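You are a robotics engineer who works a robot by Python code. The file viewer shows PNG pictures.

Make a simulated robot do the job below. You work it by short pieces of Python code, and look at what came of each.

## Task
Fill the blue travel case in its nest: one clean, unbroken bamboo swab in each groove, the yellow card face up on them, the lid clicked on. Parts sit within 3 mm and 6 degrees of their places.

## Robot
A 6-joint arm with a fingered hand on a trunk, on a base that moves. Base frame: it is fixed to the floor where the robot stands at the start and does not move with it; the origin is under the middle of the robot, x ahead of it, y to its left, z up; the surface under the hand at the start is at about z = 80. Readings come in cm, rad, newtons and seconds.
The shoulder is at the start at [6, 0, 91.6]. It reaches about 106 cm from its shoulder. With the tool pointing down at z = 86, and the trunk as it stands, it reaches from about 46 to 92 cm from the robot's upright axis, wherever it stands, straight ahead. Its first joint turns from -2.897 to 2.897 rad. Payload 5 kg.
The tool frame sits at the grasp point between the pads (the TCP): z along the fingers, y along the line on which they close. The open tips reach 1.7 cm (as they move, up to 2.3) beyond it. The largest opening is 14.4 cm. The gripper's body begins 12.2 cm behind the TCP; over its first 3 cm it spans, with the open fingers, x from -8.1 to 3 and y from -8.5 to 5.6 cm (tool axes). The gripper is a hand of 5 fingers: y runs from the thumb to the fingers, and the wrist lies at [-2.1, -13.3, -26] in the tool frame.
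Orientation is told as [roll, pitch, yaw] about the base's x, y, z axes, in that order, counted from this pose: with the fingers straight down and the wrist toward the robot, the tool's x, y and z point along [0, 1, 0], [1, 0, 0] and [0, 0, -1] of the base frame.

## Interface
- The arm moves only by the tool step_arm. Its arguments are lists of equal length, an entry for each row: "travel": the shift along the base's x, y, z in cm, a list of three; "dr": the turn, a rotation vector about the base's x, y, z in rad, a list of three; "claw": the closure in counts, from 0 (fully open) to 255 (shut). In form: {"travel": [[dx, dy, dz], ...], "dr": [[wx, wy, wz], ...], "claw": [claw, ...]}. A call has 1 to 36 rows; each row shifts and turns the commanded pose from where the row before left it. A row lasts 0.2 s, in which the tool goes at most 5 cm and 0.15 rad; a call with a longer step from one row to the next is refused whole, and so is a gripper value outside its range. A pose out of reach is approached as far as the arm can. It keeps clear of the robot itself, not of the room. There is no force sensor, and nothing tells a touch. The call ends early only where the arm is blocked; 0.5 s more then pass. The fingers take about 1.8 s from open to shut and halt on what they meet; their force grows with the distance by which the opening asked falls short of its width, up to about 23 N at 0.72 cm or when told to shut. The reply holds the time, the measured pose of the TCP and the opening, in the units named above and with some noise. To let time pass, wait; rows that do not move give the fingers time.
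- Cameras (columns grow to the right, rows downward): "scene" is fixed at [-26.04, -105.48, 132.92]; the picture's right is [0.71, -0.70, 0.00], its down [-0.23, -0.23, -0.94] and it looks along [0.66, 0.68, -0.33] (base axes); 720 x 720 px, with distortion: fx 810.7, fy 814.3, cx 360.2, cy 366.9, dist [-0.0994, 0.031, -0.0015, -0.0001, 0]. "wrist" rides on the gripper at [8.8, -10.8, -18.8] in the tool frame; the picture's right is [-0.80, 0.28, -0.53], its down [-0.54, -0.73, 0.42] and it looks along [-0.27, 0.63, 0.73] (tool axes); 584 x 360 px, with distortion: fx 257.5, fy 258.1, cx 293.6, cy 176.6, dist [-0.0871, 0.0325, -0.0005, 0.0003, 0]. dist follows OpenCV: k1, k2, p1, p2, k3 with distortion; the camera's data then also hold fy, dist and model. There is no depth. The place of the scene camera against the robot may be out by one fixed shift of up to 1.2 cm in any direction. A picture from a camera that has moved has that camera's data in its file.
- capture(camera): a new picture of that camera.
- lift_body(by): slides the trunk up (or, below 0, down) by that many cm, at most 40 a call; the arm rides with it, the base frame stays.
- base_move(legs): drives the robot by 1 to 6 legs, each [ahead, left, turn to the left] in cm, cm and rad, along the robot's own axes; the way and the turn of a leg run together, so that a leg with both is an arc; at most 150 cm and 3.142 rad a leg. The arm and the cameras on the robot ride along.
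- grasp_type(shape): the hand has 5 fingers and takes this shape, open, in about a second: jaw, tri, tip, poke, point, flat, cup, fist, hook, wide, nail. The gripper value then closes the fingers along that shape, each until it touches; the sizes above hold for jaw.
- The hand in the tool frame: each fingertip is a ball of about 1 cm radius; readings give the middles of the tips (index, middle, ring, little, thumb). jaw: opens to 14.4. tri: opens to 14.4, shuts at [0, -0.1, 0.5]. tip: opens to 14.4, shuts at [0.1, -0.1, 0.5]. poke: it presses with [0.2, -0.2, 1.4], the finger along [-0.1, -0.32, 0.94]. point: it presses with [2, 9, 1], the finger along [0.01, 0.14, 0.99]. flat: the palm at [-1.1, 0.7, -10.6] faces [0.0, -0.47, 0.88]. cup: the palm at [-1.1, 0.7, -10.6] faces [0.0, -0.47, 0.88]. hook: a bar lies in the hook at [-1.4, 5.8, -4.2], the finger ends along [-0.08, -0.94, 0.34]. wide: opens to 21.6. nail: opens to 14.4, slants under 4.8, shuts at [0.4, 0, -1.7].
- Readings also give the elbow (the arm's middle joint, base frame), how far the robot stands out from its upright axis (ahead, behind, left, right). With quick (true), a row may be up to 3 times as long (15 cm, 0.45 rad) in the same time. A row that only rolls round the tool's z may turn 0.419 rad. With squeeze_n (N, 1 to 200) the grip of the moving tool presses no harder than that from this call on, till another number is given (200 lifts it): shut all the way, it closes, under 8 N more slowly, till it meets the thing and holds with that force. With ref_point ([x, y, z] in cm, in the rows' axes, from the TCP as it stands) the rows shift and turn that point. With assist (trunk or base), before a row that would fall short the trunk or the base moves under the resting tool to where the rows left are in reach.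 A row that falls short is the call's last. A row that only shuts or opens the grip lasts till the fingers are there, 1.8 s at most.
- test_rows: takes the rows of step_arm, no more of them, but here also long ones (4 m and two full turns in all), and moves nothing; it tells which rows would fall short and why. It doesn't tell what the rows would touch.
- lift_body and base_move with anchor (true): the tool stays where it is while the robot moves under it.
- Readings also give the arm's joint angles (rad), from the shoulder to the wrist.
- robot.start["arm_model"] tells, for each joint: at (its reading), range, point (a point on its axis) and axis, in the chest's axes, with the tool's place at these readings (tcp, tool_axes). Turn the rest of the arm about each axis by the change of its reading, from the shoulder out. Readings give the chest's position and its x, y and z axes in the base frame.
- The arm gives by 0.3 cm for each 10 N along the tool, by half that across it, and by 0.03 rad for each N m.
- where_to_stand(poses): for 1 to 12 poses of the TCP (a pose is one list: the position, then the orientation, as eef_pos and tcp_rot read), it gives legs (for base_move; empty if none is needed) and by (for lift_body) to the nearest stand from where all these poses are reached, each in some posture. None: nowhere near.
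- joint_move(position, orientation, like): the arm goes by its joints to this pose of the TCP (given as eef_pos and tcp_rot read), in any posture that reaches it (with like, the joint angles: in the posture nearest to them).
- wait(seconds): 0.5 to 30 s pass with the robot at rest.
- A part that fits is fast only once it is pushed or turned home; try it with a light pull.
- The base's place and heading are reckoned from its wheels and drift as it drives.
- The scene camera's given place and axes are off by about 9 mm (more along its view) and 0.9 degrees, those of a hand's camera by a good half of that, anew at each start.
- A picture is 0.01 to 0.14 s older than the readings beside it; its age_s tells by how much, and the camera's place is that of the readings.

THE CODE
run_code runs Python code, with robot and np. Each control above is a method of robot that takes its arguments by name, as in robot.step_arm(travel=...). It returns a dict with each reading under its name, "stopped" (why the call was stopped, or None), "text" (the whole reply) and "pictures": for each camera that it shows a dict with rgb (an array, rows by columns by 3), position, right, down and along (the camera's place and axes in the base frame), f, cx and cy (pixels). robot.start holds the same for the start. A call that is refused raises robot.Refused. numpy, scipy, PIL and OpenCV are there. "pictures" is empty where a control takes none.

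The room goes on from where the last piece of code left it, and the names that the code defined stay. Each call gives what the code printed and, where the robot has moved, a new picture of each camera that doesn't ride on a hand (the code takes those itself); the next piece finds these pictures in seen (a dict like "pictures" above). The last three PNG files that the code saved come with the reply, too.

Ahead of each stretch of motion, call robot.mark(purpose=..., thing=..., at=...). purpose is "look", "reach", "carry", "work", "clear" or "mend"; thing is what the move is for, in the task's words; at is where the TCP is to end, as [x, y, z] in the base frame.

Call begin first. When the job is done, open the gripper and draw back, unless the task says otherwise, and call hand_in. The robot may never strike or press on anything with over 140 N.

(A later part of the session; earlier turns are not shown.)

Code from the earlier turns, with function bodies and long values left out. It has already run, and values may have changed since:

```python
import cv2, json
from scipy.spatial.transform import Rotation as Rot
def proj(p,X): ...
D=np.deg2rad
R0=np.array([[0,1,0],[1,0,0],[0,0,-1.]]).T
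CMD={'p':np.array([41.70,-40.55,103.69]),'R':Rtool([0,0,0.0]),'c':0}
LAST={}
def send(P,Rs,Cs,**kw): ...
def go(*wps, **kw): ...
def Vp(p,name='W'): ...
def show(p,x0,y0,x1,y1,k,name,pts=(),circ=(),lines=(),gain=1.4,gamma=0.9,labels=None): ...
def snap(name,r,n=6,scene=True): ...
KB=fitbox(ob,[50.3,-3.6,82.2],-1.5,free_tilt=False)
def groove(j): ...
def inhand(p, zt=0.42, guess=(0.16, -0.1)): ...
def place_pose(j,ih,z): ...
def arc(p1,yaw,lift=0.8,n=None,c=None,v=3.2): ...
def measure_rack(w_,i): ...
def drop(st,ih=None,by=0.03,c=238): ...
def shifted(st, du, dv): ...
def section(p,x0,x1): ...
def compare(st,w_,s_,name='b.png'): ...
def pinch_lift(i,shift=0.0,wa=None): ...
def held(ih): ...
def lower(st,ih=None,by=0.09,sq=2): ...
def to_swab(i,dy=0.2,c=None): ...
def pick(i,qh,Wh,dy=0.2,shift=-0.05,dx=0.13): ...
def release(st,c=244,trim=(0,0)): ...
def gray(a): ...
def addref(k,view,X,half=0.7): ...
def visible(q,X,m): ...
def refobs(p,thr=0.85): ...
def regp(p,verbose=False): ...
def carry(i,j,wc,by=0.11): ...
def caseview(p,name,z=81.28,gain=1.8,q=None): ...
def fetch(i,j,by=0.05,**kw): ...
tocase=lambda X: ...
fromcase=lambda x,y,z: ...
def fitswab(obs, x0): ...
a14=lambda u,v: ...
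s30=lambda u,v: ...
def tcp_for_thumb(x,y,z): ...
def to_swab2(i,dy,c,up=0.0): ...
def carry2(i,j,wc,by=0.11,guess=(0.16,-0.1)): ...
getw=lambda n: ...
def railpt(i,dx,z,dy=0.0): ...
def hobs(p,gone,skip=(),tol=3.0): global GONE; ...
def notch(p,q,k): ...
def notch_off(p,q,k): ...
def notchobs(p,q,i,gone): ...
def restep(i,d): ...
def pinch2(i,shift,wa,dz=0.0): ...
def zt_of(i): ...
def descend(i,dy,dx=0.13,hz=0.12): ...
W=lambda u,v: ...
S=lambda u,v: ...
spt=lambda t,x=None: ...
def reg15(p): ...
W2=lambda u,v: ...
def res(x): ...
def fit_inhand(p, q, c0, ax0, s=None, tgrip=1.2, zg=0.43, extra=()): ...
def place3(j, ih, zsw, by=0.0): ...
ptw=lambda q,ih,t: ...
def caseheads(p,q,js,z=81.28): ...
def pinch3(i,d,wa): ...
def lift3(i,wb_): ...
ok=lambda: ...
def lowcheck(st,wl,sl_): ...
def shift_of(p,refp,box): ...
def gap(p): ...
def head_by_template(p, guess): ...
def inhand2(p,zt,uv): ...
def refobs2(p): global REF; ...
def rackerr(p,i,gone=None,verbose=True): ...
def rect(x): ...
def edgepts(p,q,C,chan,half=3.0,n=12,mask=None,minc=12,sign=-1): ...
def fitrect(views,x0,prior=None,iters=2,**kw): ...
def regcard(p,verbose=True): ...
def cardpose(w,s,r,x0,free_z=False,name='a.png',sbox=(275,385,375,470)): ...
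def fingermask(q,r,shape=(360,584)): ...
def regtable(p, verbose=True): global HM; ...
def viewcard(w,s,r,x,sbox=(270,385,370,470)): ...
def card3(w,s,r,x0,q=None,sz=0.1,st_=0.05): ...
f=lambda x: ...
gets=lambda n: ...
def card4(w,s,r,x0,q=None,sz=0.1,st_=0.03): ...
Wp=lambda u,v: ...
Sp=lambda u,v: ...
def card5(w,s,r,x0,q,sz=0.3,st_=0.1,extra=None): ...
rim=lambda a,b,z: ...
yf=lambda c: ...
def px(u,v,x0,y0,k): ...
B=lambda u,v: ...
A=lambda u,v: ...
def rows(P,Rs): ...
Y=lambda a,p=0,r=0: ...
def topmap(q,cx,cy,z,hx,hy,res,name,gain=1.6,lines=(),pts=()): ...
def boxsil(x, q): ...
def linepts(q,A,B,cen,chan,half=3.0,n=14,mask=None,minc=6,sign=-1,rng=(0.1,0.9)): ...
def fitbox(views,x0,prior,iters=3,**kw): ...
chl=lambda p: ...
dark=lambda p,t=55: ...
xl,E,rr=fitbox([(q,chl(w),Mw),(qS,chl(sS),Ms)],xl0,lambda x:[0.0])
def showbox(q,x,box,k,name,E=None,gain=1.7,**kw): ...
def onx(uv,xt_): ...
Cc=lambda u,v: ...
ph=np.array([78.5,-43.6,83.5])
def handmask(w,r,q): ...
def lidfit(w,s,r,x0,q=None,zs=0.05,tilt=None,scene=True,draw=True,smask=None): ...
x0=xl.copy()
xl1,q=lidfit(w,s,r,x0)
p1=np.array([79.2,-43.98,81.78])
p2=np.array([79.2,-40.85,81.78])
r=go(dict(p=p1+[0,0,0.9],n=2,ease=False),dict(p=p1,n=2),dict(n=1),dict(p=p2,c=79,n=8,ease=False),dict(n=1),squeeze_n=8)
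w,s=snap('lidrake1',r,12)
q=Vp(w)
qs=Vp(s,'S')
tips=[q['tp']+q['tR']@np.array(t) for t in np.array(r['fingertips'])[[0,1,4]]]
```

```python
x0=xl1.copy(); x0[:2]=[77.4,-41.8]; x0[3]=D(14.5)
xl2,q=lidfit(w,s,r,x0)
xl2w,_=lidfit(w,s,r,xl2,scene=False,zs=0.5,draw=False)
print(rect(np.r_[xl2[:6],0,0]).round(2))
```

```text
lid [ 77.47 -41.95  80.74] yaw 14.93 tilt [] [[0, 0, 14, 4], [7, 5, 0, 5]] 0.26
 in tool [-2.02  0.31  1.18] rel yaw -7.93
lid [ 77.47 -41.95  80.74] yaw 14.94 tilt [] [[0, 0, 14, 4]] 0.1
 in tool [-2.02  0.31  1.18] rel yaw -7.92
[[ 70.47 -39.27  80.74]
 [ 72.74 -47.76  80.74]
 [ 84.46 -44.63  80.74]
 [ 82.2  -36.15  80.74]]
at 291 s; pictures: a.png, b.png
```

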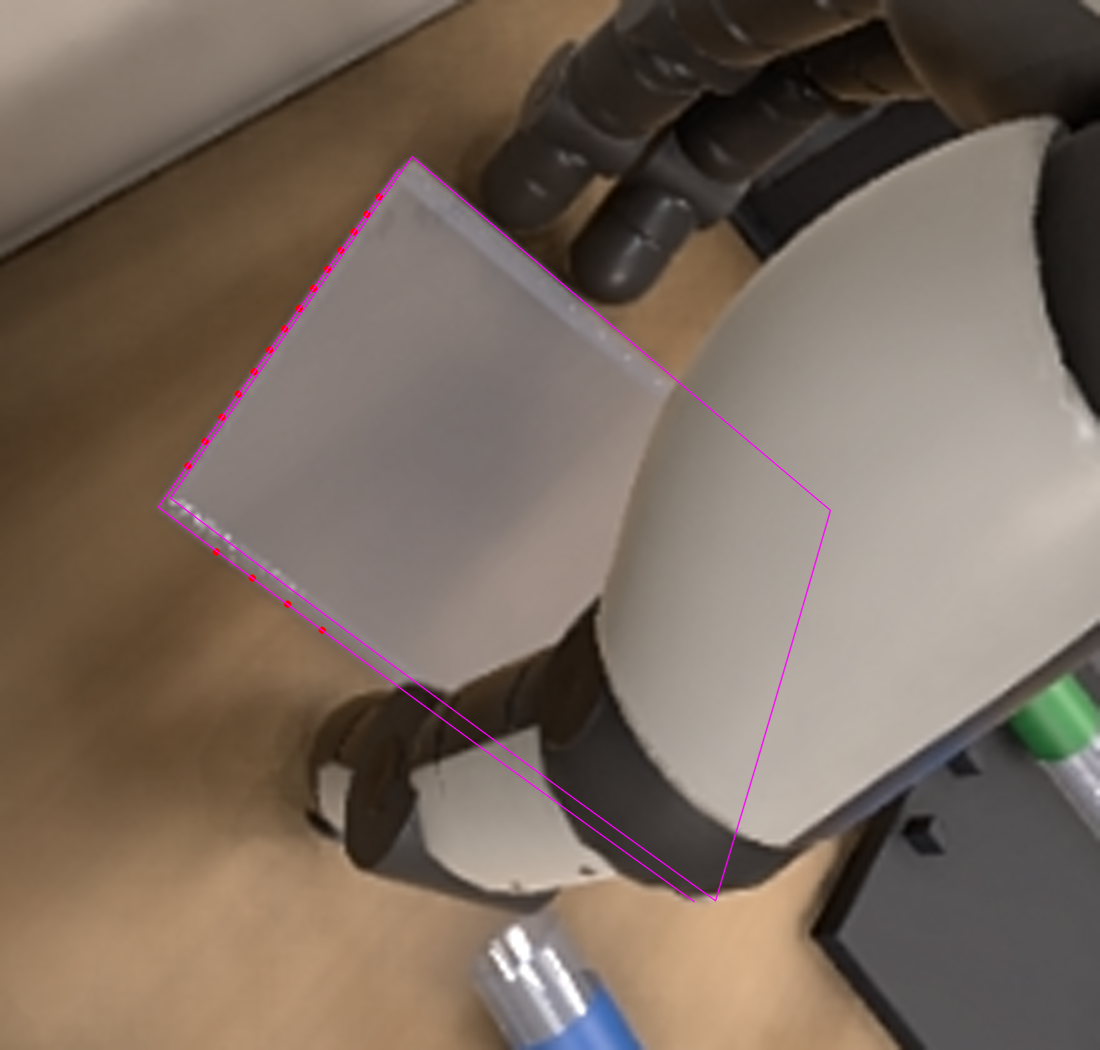

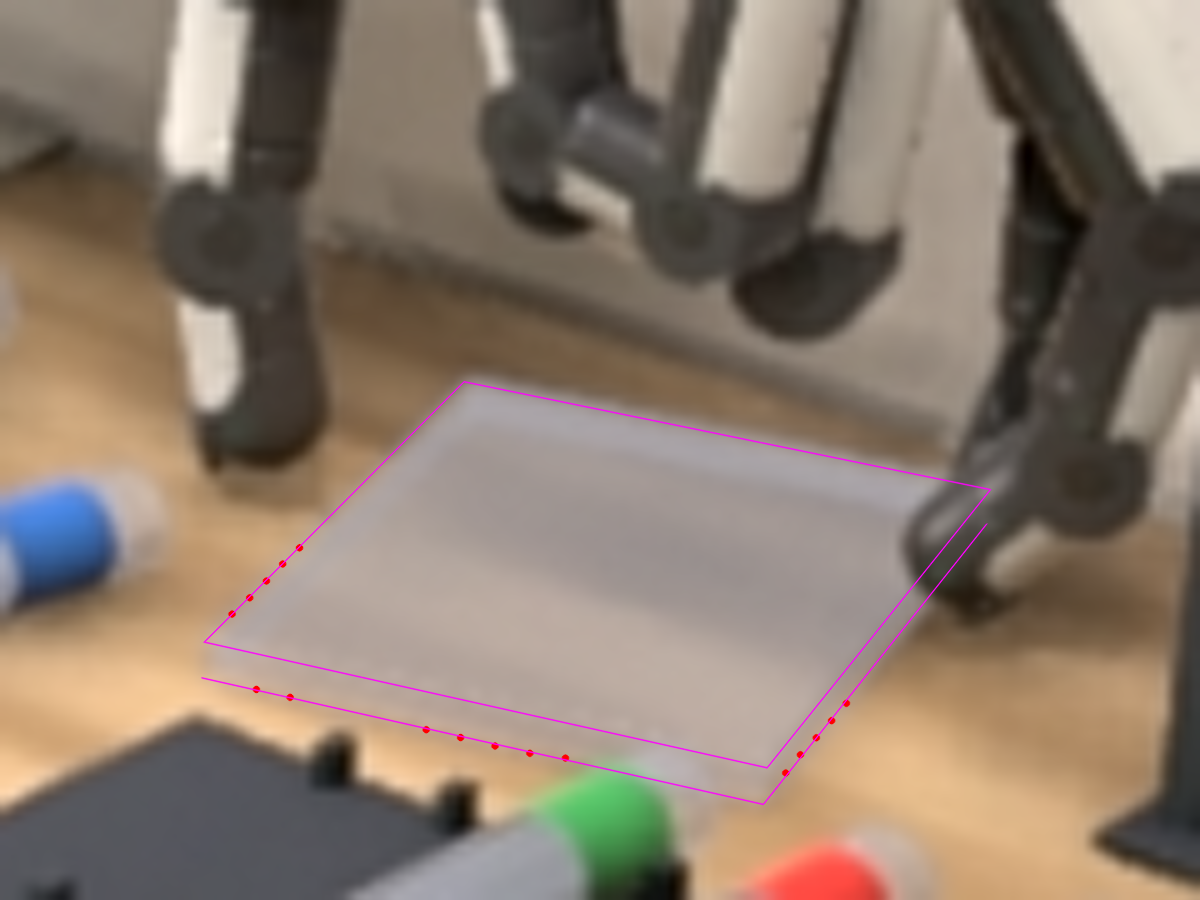

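```python
psi=np.rad2deg(xl2[3])-90; uyl=np.array([np.cos(D(psi)),np.sin(D(psi)),0])
pg=np.r_[xl2[:2],82.15]+0.2*uyl
robot.mark(purpose='reach',thing='lid',at=[float(v) for v in pg])
r=go(dict(p=CMD['p']+[0,-0.1,0.65],n=1),dict(p=pg+[0,0,0.35],R=Y(psi),c=133,n=5),dict(p=pg,n=2),dict(n=1))
w,s=snap('lidpre',r,12)
q=Vp(w); print(q['tp'],r['fingertips'])
xl3,q=lidfit(w,s,r,xl2,zs=0.1)
```

```text
t 293.3 pos [77.41, -42.31, 82.52] rot [-0.005, -0.004, -1.312] w 6.83 stop None | cmd [ 77.52 -42.15  82.15] [0.0, 0.0, -1.31]
[ 77.48 -42.24  82.37] [[1.21, 4.4, 0.6], [-1.17, 4.39, 0.49], [-3.52, -1.07, -7.88], [-5.21, -1.13, -8.82], [-0.04, -4.48, 0.43]]
lid [ 77.41 -41.94  80.78] yaw 14.85 tilt [] [[0, 4, 14, 6], [8, 3, 0, 5]] 0.58
 in tool [ 0.01 -0.32  1.59] rel yaw -0.02
at 293 s; pictures: scene, a.png, b.png
```

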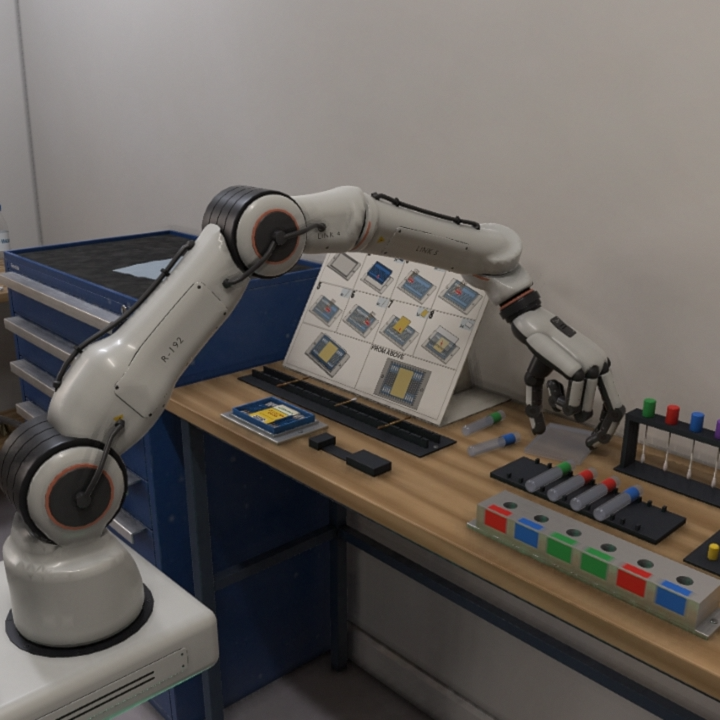

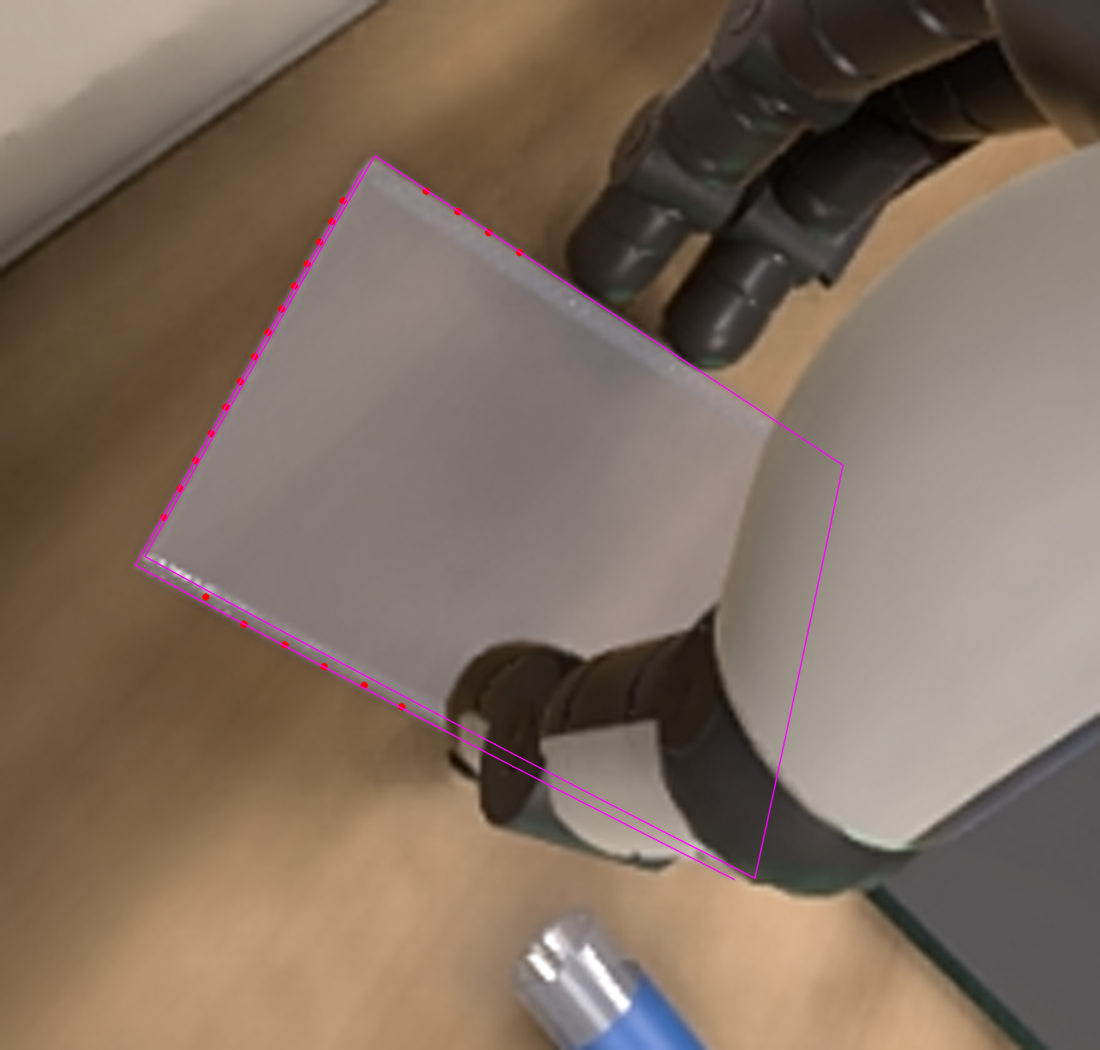

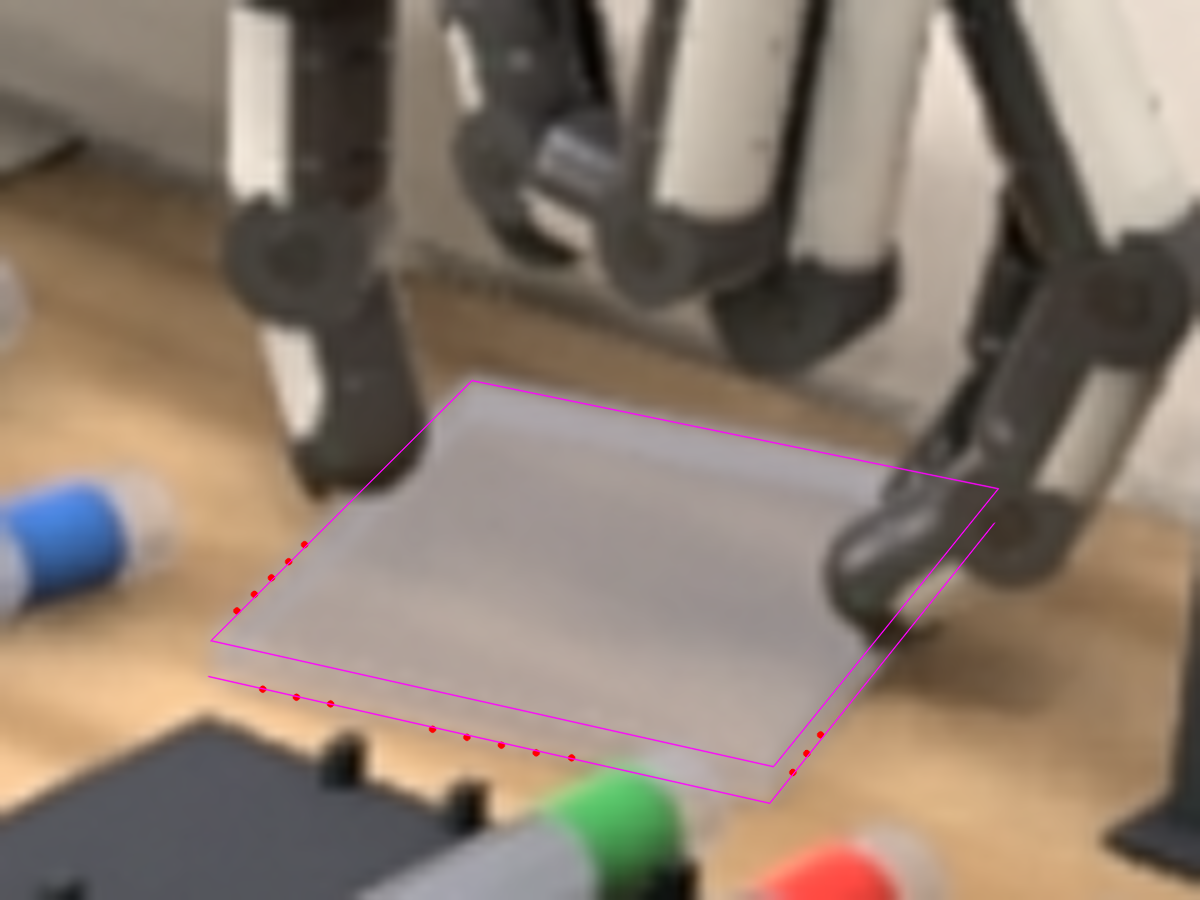

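```python
p1=CMD['p']+[0,0,-0.24]
r=go(dict(p=p1,n=1),dict(n=1),dict(c=146,n=1),dict(c=160,n=1),dict(c=175,n=1),dict(n=2),squeeze_n=8)
w,s=snap('lidclose',r,12)
q=Vp(w); print(q['tp'],r['fingertips'])
xl4,q=lidfit(w,s,r,xl3,zs=0.1)
```

```text
t 295.2 pos [77.45, -42.17, 82.25] rot [-0.005, -0.004, -1.312] w 6.36 stop None | cmd [ 77.52 -42.15  81.91] [0.0, 0.0, -1.31]
[ 77.5  -42.17  82.12] [[1.14, 4.18, 0.5], [-1.23, 4.48, 0.58], [-3.67, -0.78, -9.19], [-5.15, -0.81, -9.94], [-0.04, -4.33, 0.48]]
lid [ 77.41 -41.93  80.76] yaw 15.1 tilt [] [[0, 3, 14, 6], [7, 3, 0, 4]] 0.39
 in tool [-0.03 -0.26  1.36] rel yaw 0.22
at 295 s; pictures: scene, a.png, b.png
```

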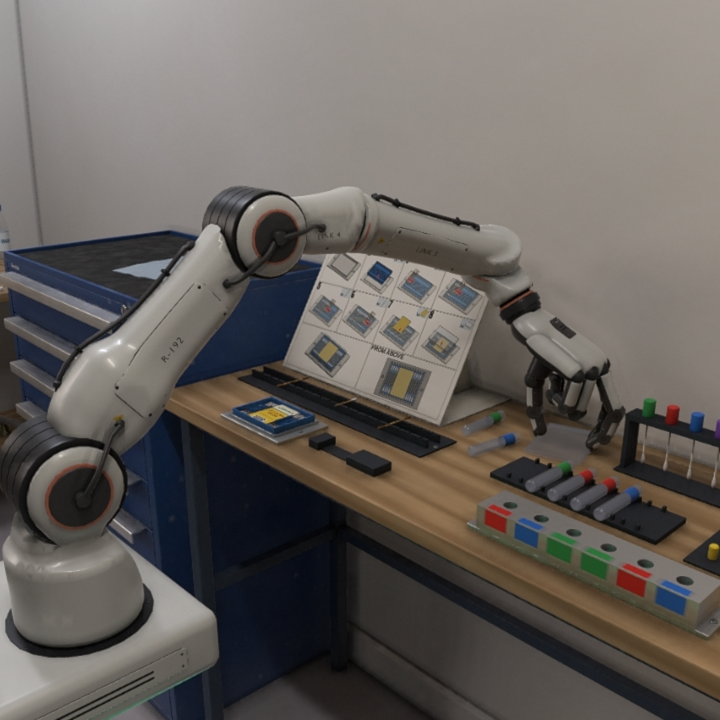

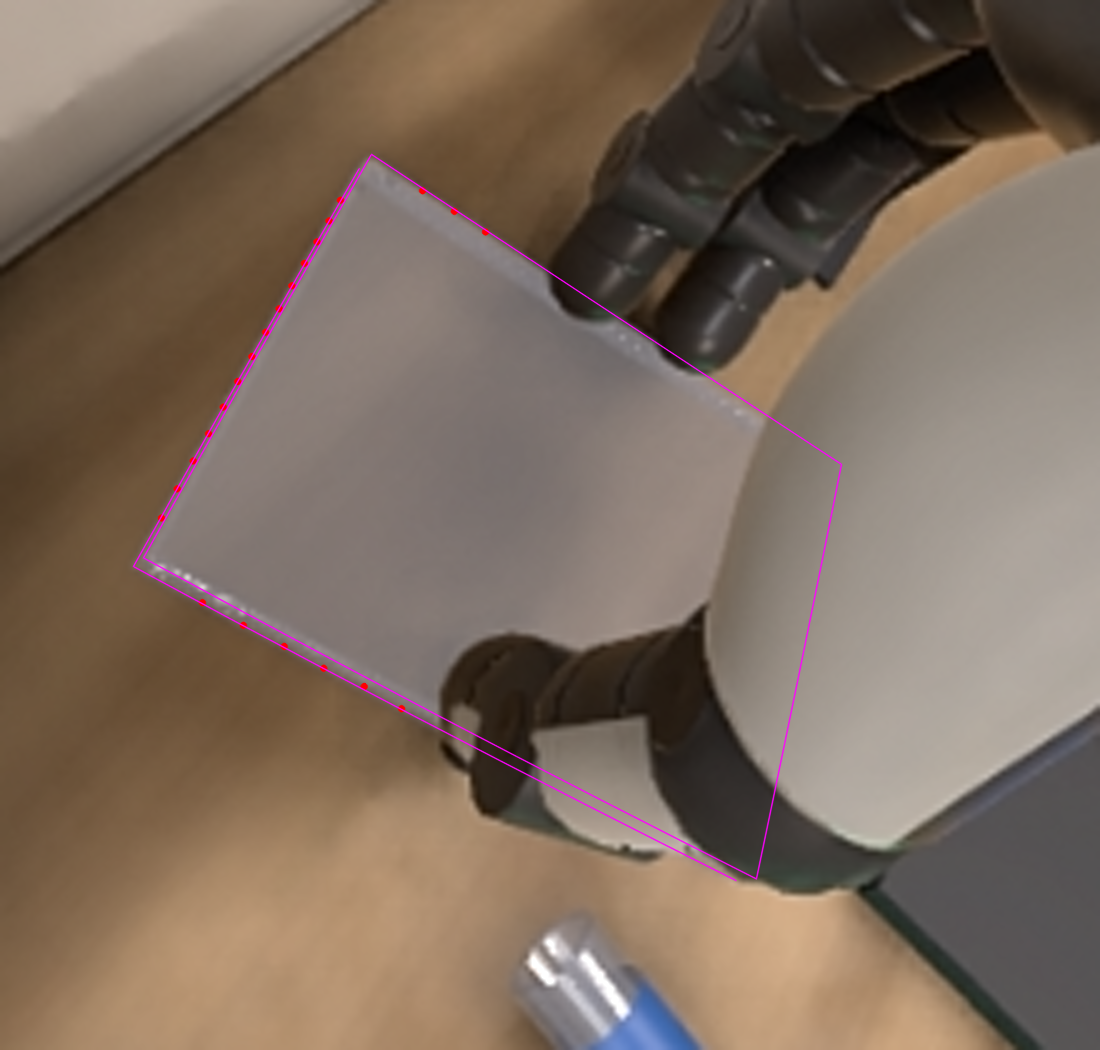

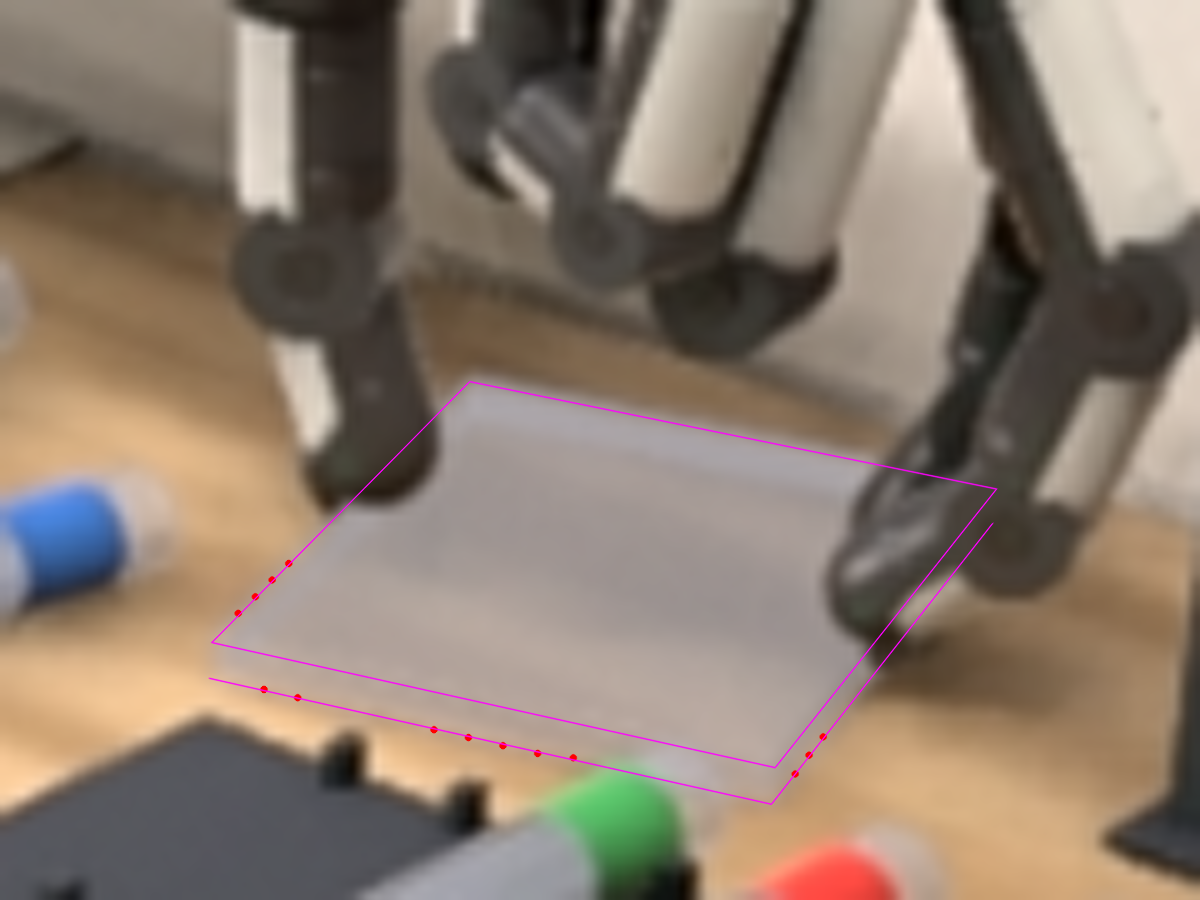

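```python
robot.mark(purpose='carry',thing='lid',at=[50.3,-3.6,84.5])
r=go(dict(p=CMD['p']+[0,0,0.75],n=3),dict(n=1))
w,s=snap('lidlift',r,12)
q=Vp(w); print(q['tp'],r['fingertips'])
x0=np.r_[xl4,0,0]; x0[2]+=0.7
xl5,q=lidfit(w,s,r,x0,zs=0.5,tilt=0.05)
```

```text
t 296.5 pos [77.53, -42.28, 83.03] rot [-0.005, -0.004, -1.312] w 6.36 stop None | cmd [ 77.52 -42.15  82.66] [0.0, 0.0, -1.31]
[ 77.54 -42.22  82.88] [[1.14, 4.18, 0.5], [-1.23, 4.48, 0.58], [-3.55, -0.61, -9.32], [-5.34, -0.73, -9.97], [-0.04, -4.33, 0.48]]
lid [ 77.48 -42.01  81.42] yaw 15.28 tilt [ 0.3  -0.69] [[0, 4, 14, 6], [10, 2, 0, 4]] 0.14
 in tool [-0.01 -0.23  1.46] rel yaw 0.36
at 296 s; pictures: scene, a.png, b.png
```

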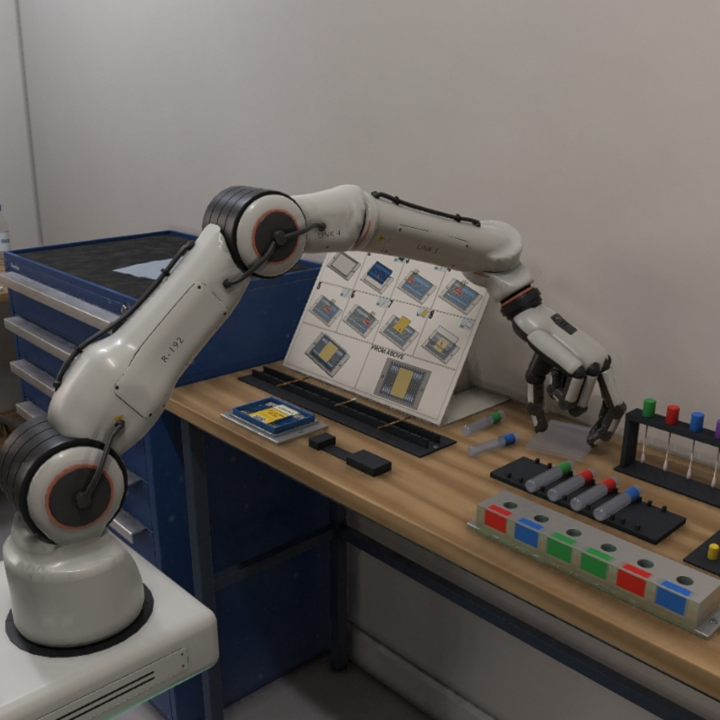

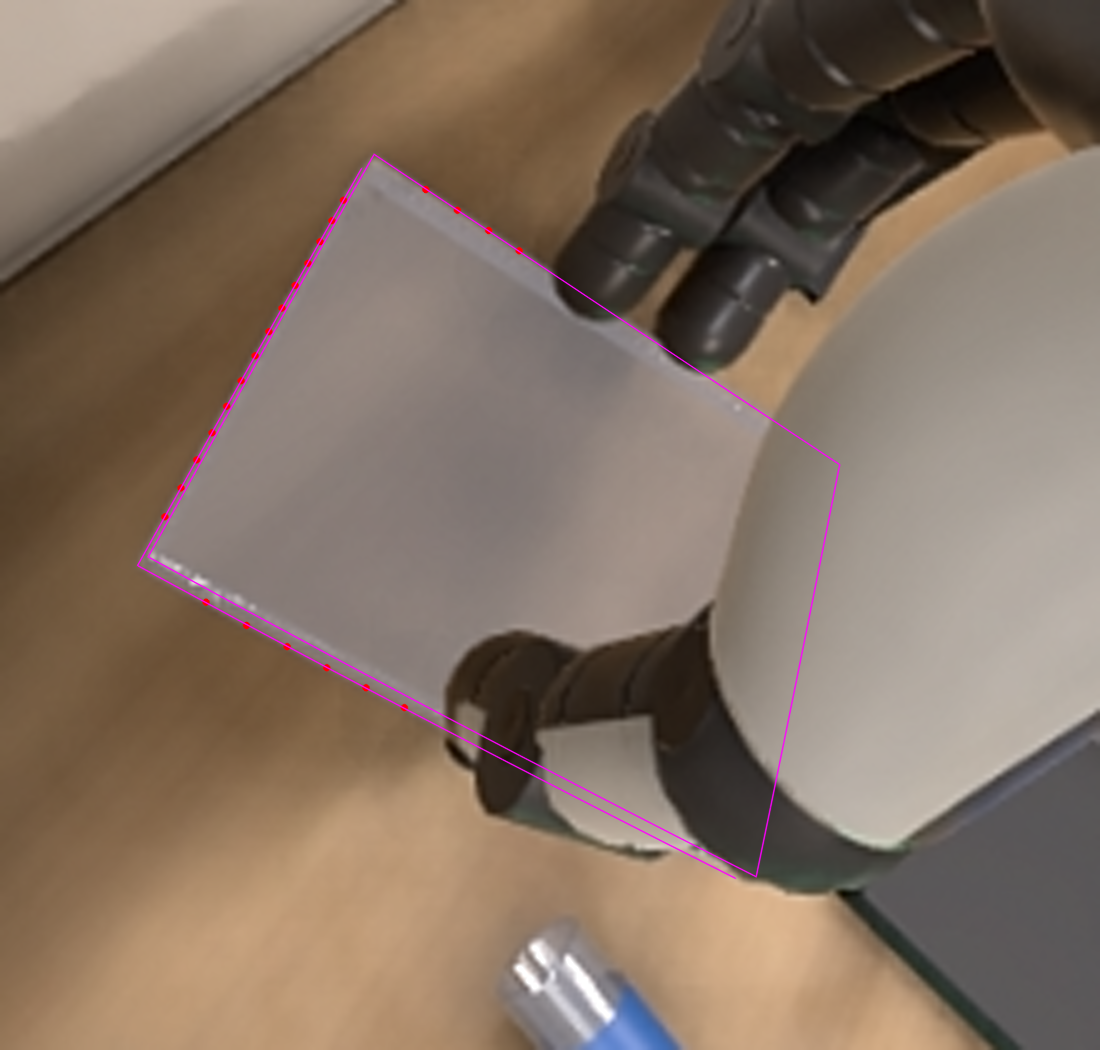

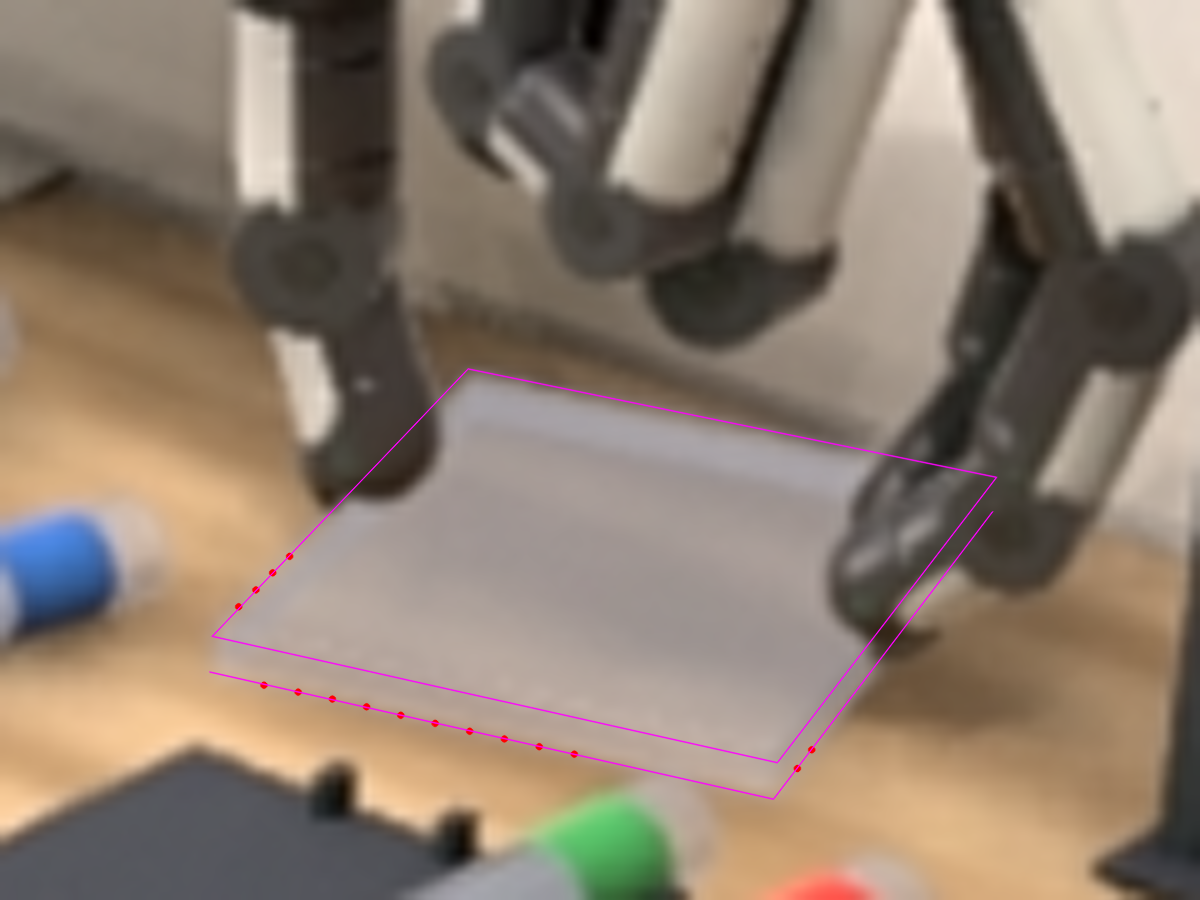

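```python
wA=w; r=robot.wait(seconds=1.0); LAST['r']=r
w,s=snap('lidwait',r,12)
def edgeshift(wA,wB,x,q):
    ed,C=boxsil(x,q); cen=proj(q,C.mean(0))[0]; M=handmask(wA,r,q); out=[]
    for A,B,k in ed:
        a=linepts(q,A,B,cen,chl(wA),mask=M,n=30,rng=(0.04,0.96)); b=linepts(q,A,B,cen,chl(wB),mask=M,n=30,rng=(0.04,0.96))
        if len(a)<2 or len(b)<2: out.append(None); continue
        uv=proj(q,[A,B]); d=uv[1]-uv[0]; d/=np.linalg.norm(d); nn=np.array([-d[1],d[0]]); nn*=np.sign(nn@(uv[0]-cen))
        pr=[(bb-a[np.argmin(np.linalg.norm(a-bb,axis=1))])@nn for bb in b if np.linalg.norm(a-bb,axis=1).min()<2]
        out.append(round(float(np.median(pr)),2) if pr else None)
    return out
print(r['clock'] if 'clock' in r else '',r['width'],r['fingertips'])
print('px shift lift->wait',edgeshift(wA,w,xl5,q),' close->lift',edgeshift(getw('lidclose'),wA,xl5,q))
xl6,q6=lidfit(w,s,r,xl5,q=q,zs=0.5,tilt=0.05,draw=False)
```

```text
297.5 6.36 [[1.14, 4.18, 0.5], [-1.23, 4.48, 0.58], [-3.55, -0.61, -9.32], [-5.34, -0.73, -9.97], [-0.04, -4.33, 0.48]]
px shift lift->wait [None, -0.02, -0.01, -0.01]  close->lift [None, -0.02, 0.37, 0.14]
lid [ 77.47 -42.    81.43] yaw 15.27 tilt [ 0.51 -0.82] [[0, 3, 14, 6], [10, 2, 0, 4]] 0.17
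 in tool [-0.01 -0.24  1.45] rel yaw 0.35
at 297 s; pictures: scene
```

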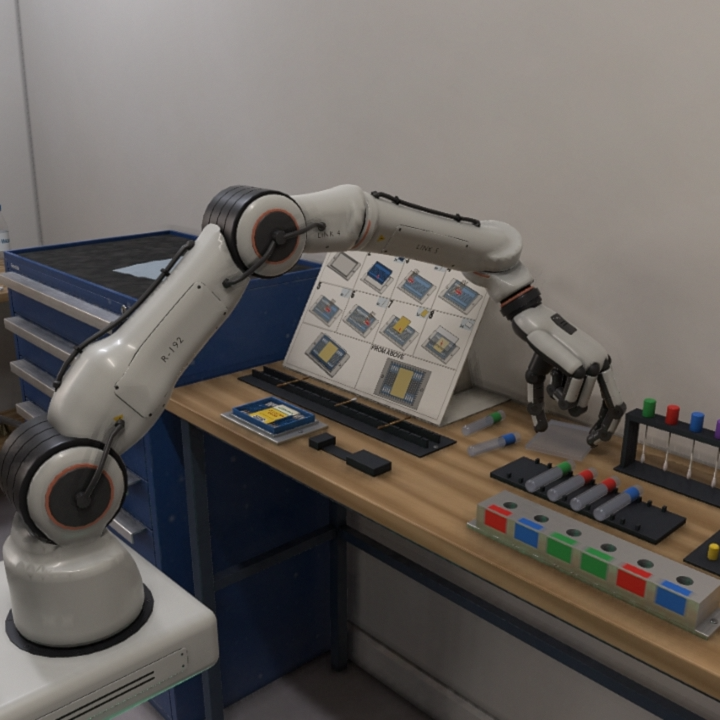

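```python
LT=np.array([-0.01,-0.24,1.45]); Rl=Y(-1.66)
pT=np.array([KB[0],KB[1],83.35])-Rl@LT-np.array([0.03,0.05,0.25]); print(pT)
p0=CMD['p'].copy(); Ra=CMD['R'].copy(); rv=Rot.from_matrix(Rl@Ra.T).as_rotvec()
ctrl=np.array([p0[:2],[60,-40],[51,-26],pT[:2]])
tt=np.linspace(0,1,400)[:,None]; bz=(1-tt)**3*ctrl[0]+3*tt*(1-tt)**2*ctrl[1]+3*tt**2*(1-tt)*ctrl[2]+tt**3*ctrl[3]
sl=np.r_[0,np.cumsum(np.linalg.norm(np.diff(bz,axis=0),axis=1))]; print(sl[-1])
n=26;P=[];Rs=[]
for i in range(1,n+1):
    u=i/n; v=np.clip((u-0.04)/0.92,0,1); sm=3*v*v-2*v**3
    xy=[np.interp(sm*sl[-1],sl,bz[:,k]) for k in (0,1)]
    a=min(1,u/0.2); a=np.sin(a*np.pi/2); b=np.clip((u-0.78)/0.22,0,1); b=3*b*b-2*b**3
    z=p0[2]+(86.2-p0[2])*a+(pT[2]-86.2)*b
    P.append(np.array(xy+[z]));Rs.append(Rot.from_rotvec(rv*sm).as_matrix()@Ra)
print(np.array(P).round(1).tolist())
t=robot.test_rows(**rows(P,Rs)); print(t['text'])
assert 'every row is in reach' in t['text']
robot.mark(purpose='carry',thing='lid',at=[float(v) for v in pT])
r=send(P+[P[-1]],Rs+[Rs[-1]],[CMD['c']]*(n+1))
w,s=snap('lidover',r,12); print(r['fingertips'])
q=regtable(w)
show(q,150,110,400,360,4,'a.png',gain=1.5); show(Vp(s,'S'),215,365,335,450,10,'b.png',gain=1.7)
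```

```text
[50.43 -3.62 84.55]
51.99827401961211
[[77.5, -42.1, 83.7], [77.3, -42.1, 84.7], [76.5, -42.0, 85.4], [75.4, -41.8, 86.0], [73.8, -41.5, 86.2], [71.9, -41.0, 86.2], [69.7, -40.2, 86.2], [67.4, -39.1, 86.2], [64.9, -37.7, 86.2], [62.6, -36.0, 86.2], [60.3, -33.8, 86.2], [58.2, -31.3, 86.2], [56.5, -28.6, 86.2], [54.9, -25.8, 86.2], [53.7, -22.8, 86.2], [52.7, -19.8, 86.2], [52.0, -17.0, 86.2], [51.4, -14.2, 86.2], [51.0, -11.7, 86.2], [50.8, -9.4, 86.2], [50.6, -7.4, 86.1], [50.5, -5.8, 85.8], [50.5, -4.6, 85.4], [50.4, -3.9, 85.0], [50.4, -3.6, 84.7], [50.4, -3.6, 84.6]]
every row is in reach
fingertips at the last pose, as now bent (base frame): [[54.5, -2.6, 84.3], [54.7, -5.1, 84.3], [49.7, -7.3, 94.2], [49.5, -9.0, 94.9], [46.1, -3.6, 84.5]]
t 303.5 pos [50.36, -3.73, 84.81] rot [-0.004, 0.003, -0.034] w 6.33 stop None | cmd [50.43 -3.62 84.55] [0.0, 0.0, -0.029]
[[1.14, 4.18, 0.5], [-1.23, 4.48, 0.58], [-3.55, -0.61, -9.32], [-5.34, -0.73, -9.97], [-0.04, -4.33, 0.48]]
['nestFL', 'nestFR', 'nestBL']
reg n 3 tcp [50.4  -3.67 84.82] -cmd [-0.03 -0.05  0.27] drot [-0.05  0.02  0.02] rms 0.14
at 304 s; pictures: scene, a.png, b.png
```

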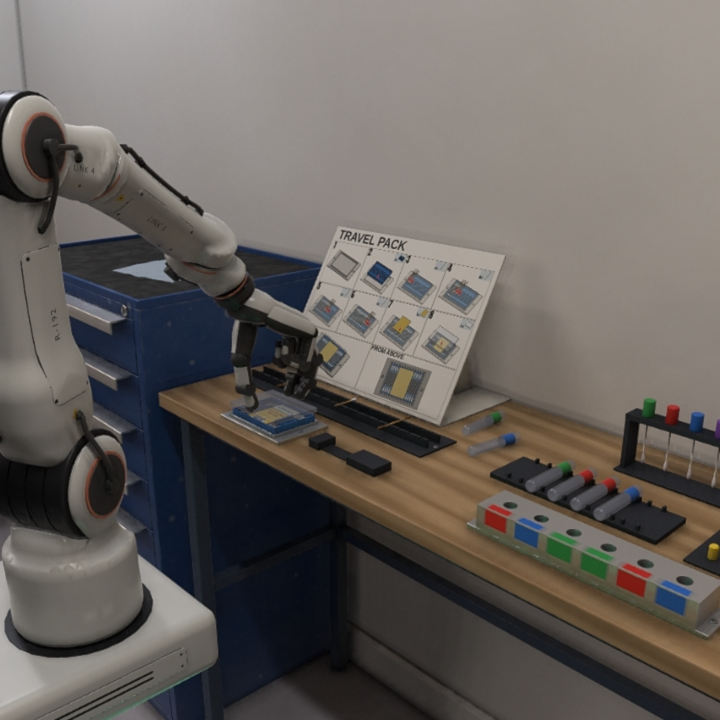

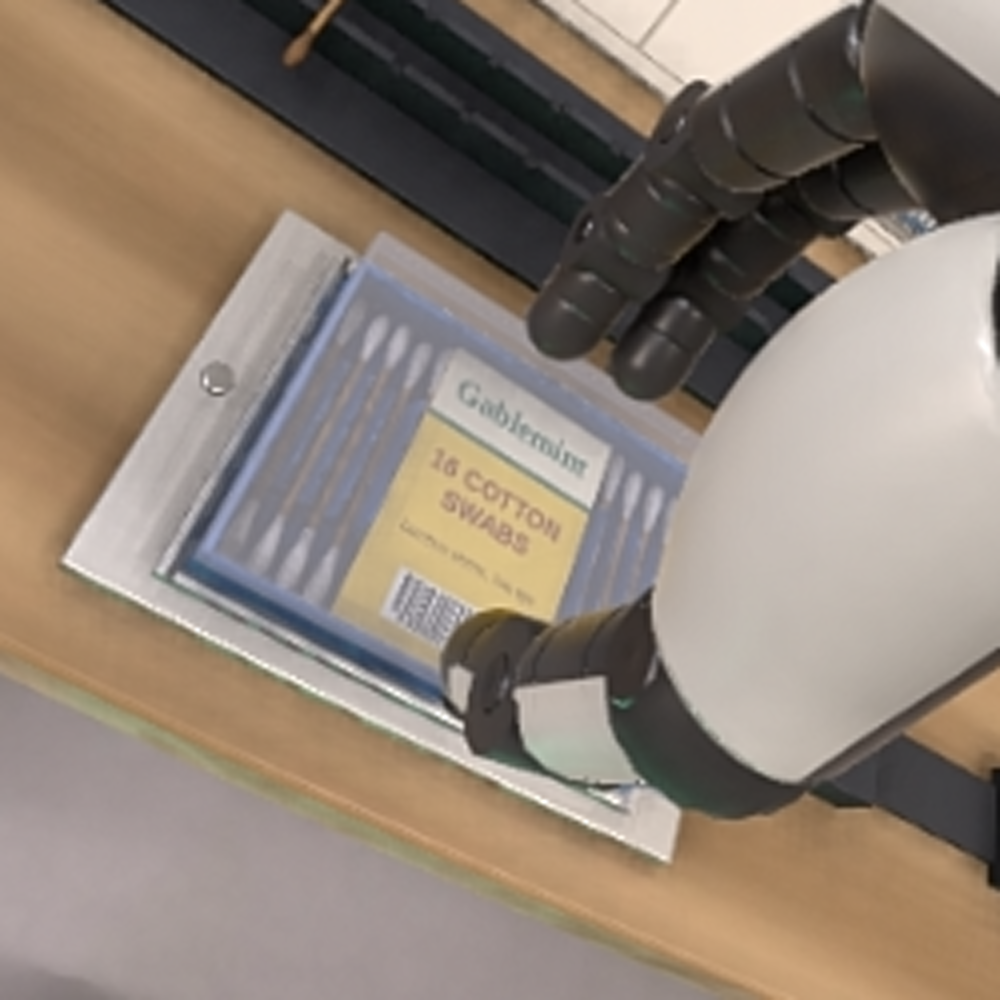

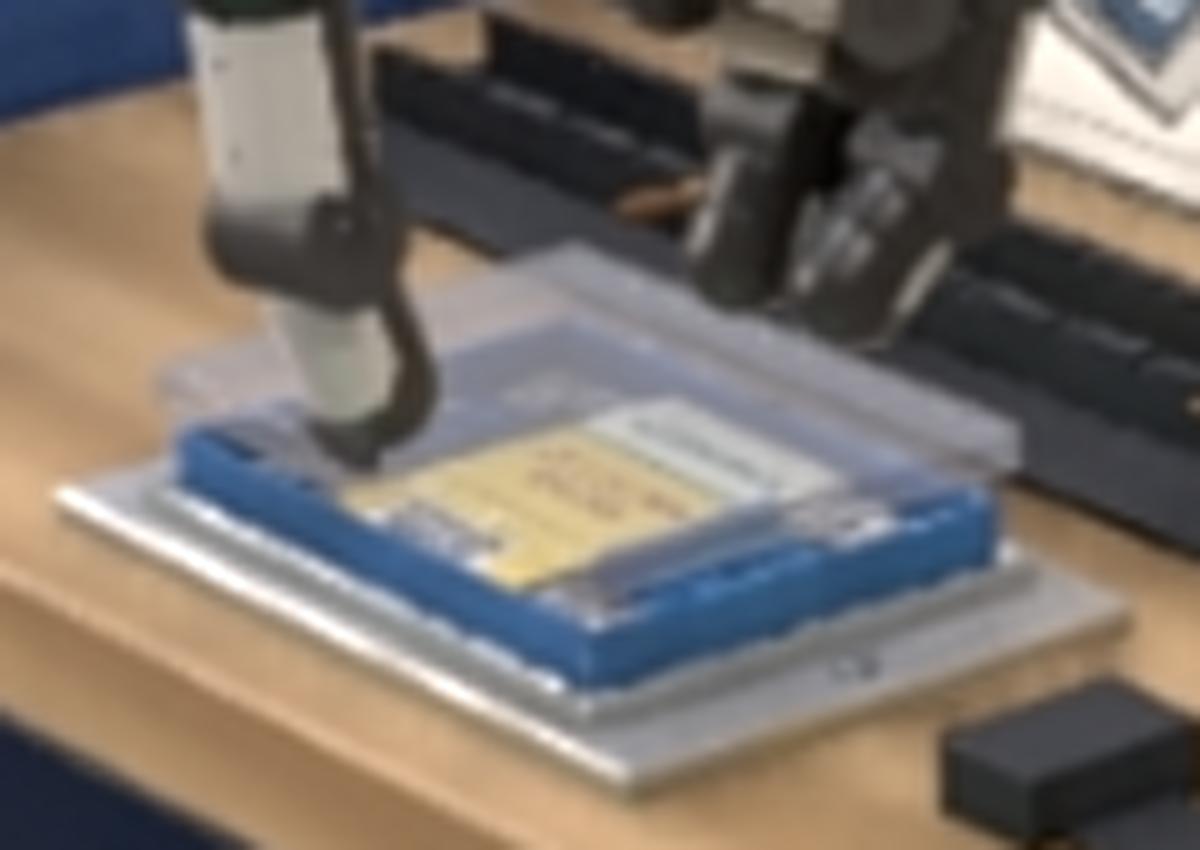

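```python
def lidworld(q,xt_,q0):
    # carry a lid pose measured with camera pose q0 to the hand pose q
    R=Rot.from_euler('xyz',[xt_[7],xt_[8],xt_[3]]).as_matrix(); T=q['tR']@q0['tR'].T
    e=Rot.from_matrix(T@R).as_euler('xyz'); x=xt_.copy(); x[:3]=q['tp']+T@(xt_[:3]-q0['tp']); x[3]=e[2]; x[7:9]=e[:2]; return x
xp=lidworld(q,xl5,q6); print(xp[:3],np.rad2deg(xp[[3,7,8]]),tocase(xp[:3]))
qs=Vp(s,'S'); s0=gets('lidwait')
def wire(x):
    C=rect(np.r_[x[:6],x[7:9]]); nz=np.cross(C[1]-C[0],C[2]-C[1]); nz/=np.linalg.norm(nz); nz*=np.sign(nz[2]); Cb=C-nz*x[6]
    return [list(C)+[C[0]],list(Cb)+[Cb[0]]]+[[a,b] for a,b in zip(C,Cb)]
rimL=lambda a,b,z:[fromcase(u,v,z) for u,v in[(a,b),(a,-b),(-a,-b),(-a,b),(a,b)]]
show(q,185,160,335,310,7,'a.png',gain=1.6,lines=wire(xp))
show(qs,226,382,322,440,13,'b.png',gain=1.7,lines=wire(xp))
dd=dict(qs); g=np.median(s['f32'][440:470,330:420]/s0['f32'][440:470,330:420],axis=(0,1)); print(g)
dd['f32']=np.clip(100+(s['f32']-s0['f32']*g)*1.6,0,255)
show(dd,226,382,322,440,13,'c.png',gain=1.0,gamma=1,lines=[rimL(4.15,5.75,82.21)])
```

```text
[50.17 -3.68 83.36] [88.58  0.58 -0.64] [[-0.05 -0.1  83.36]]
[0.96 0.96 0.96]
at 304 s; pictures: a.png, b.png, c.png
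```

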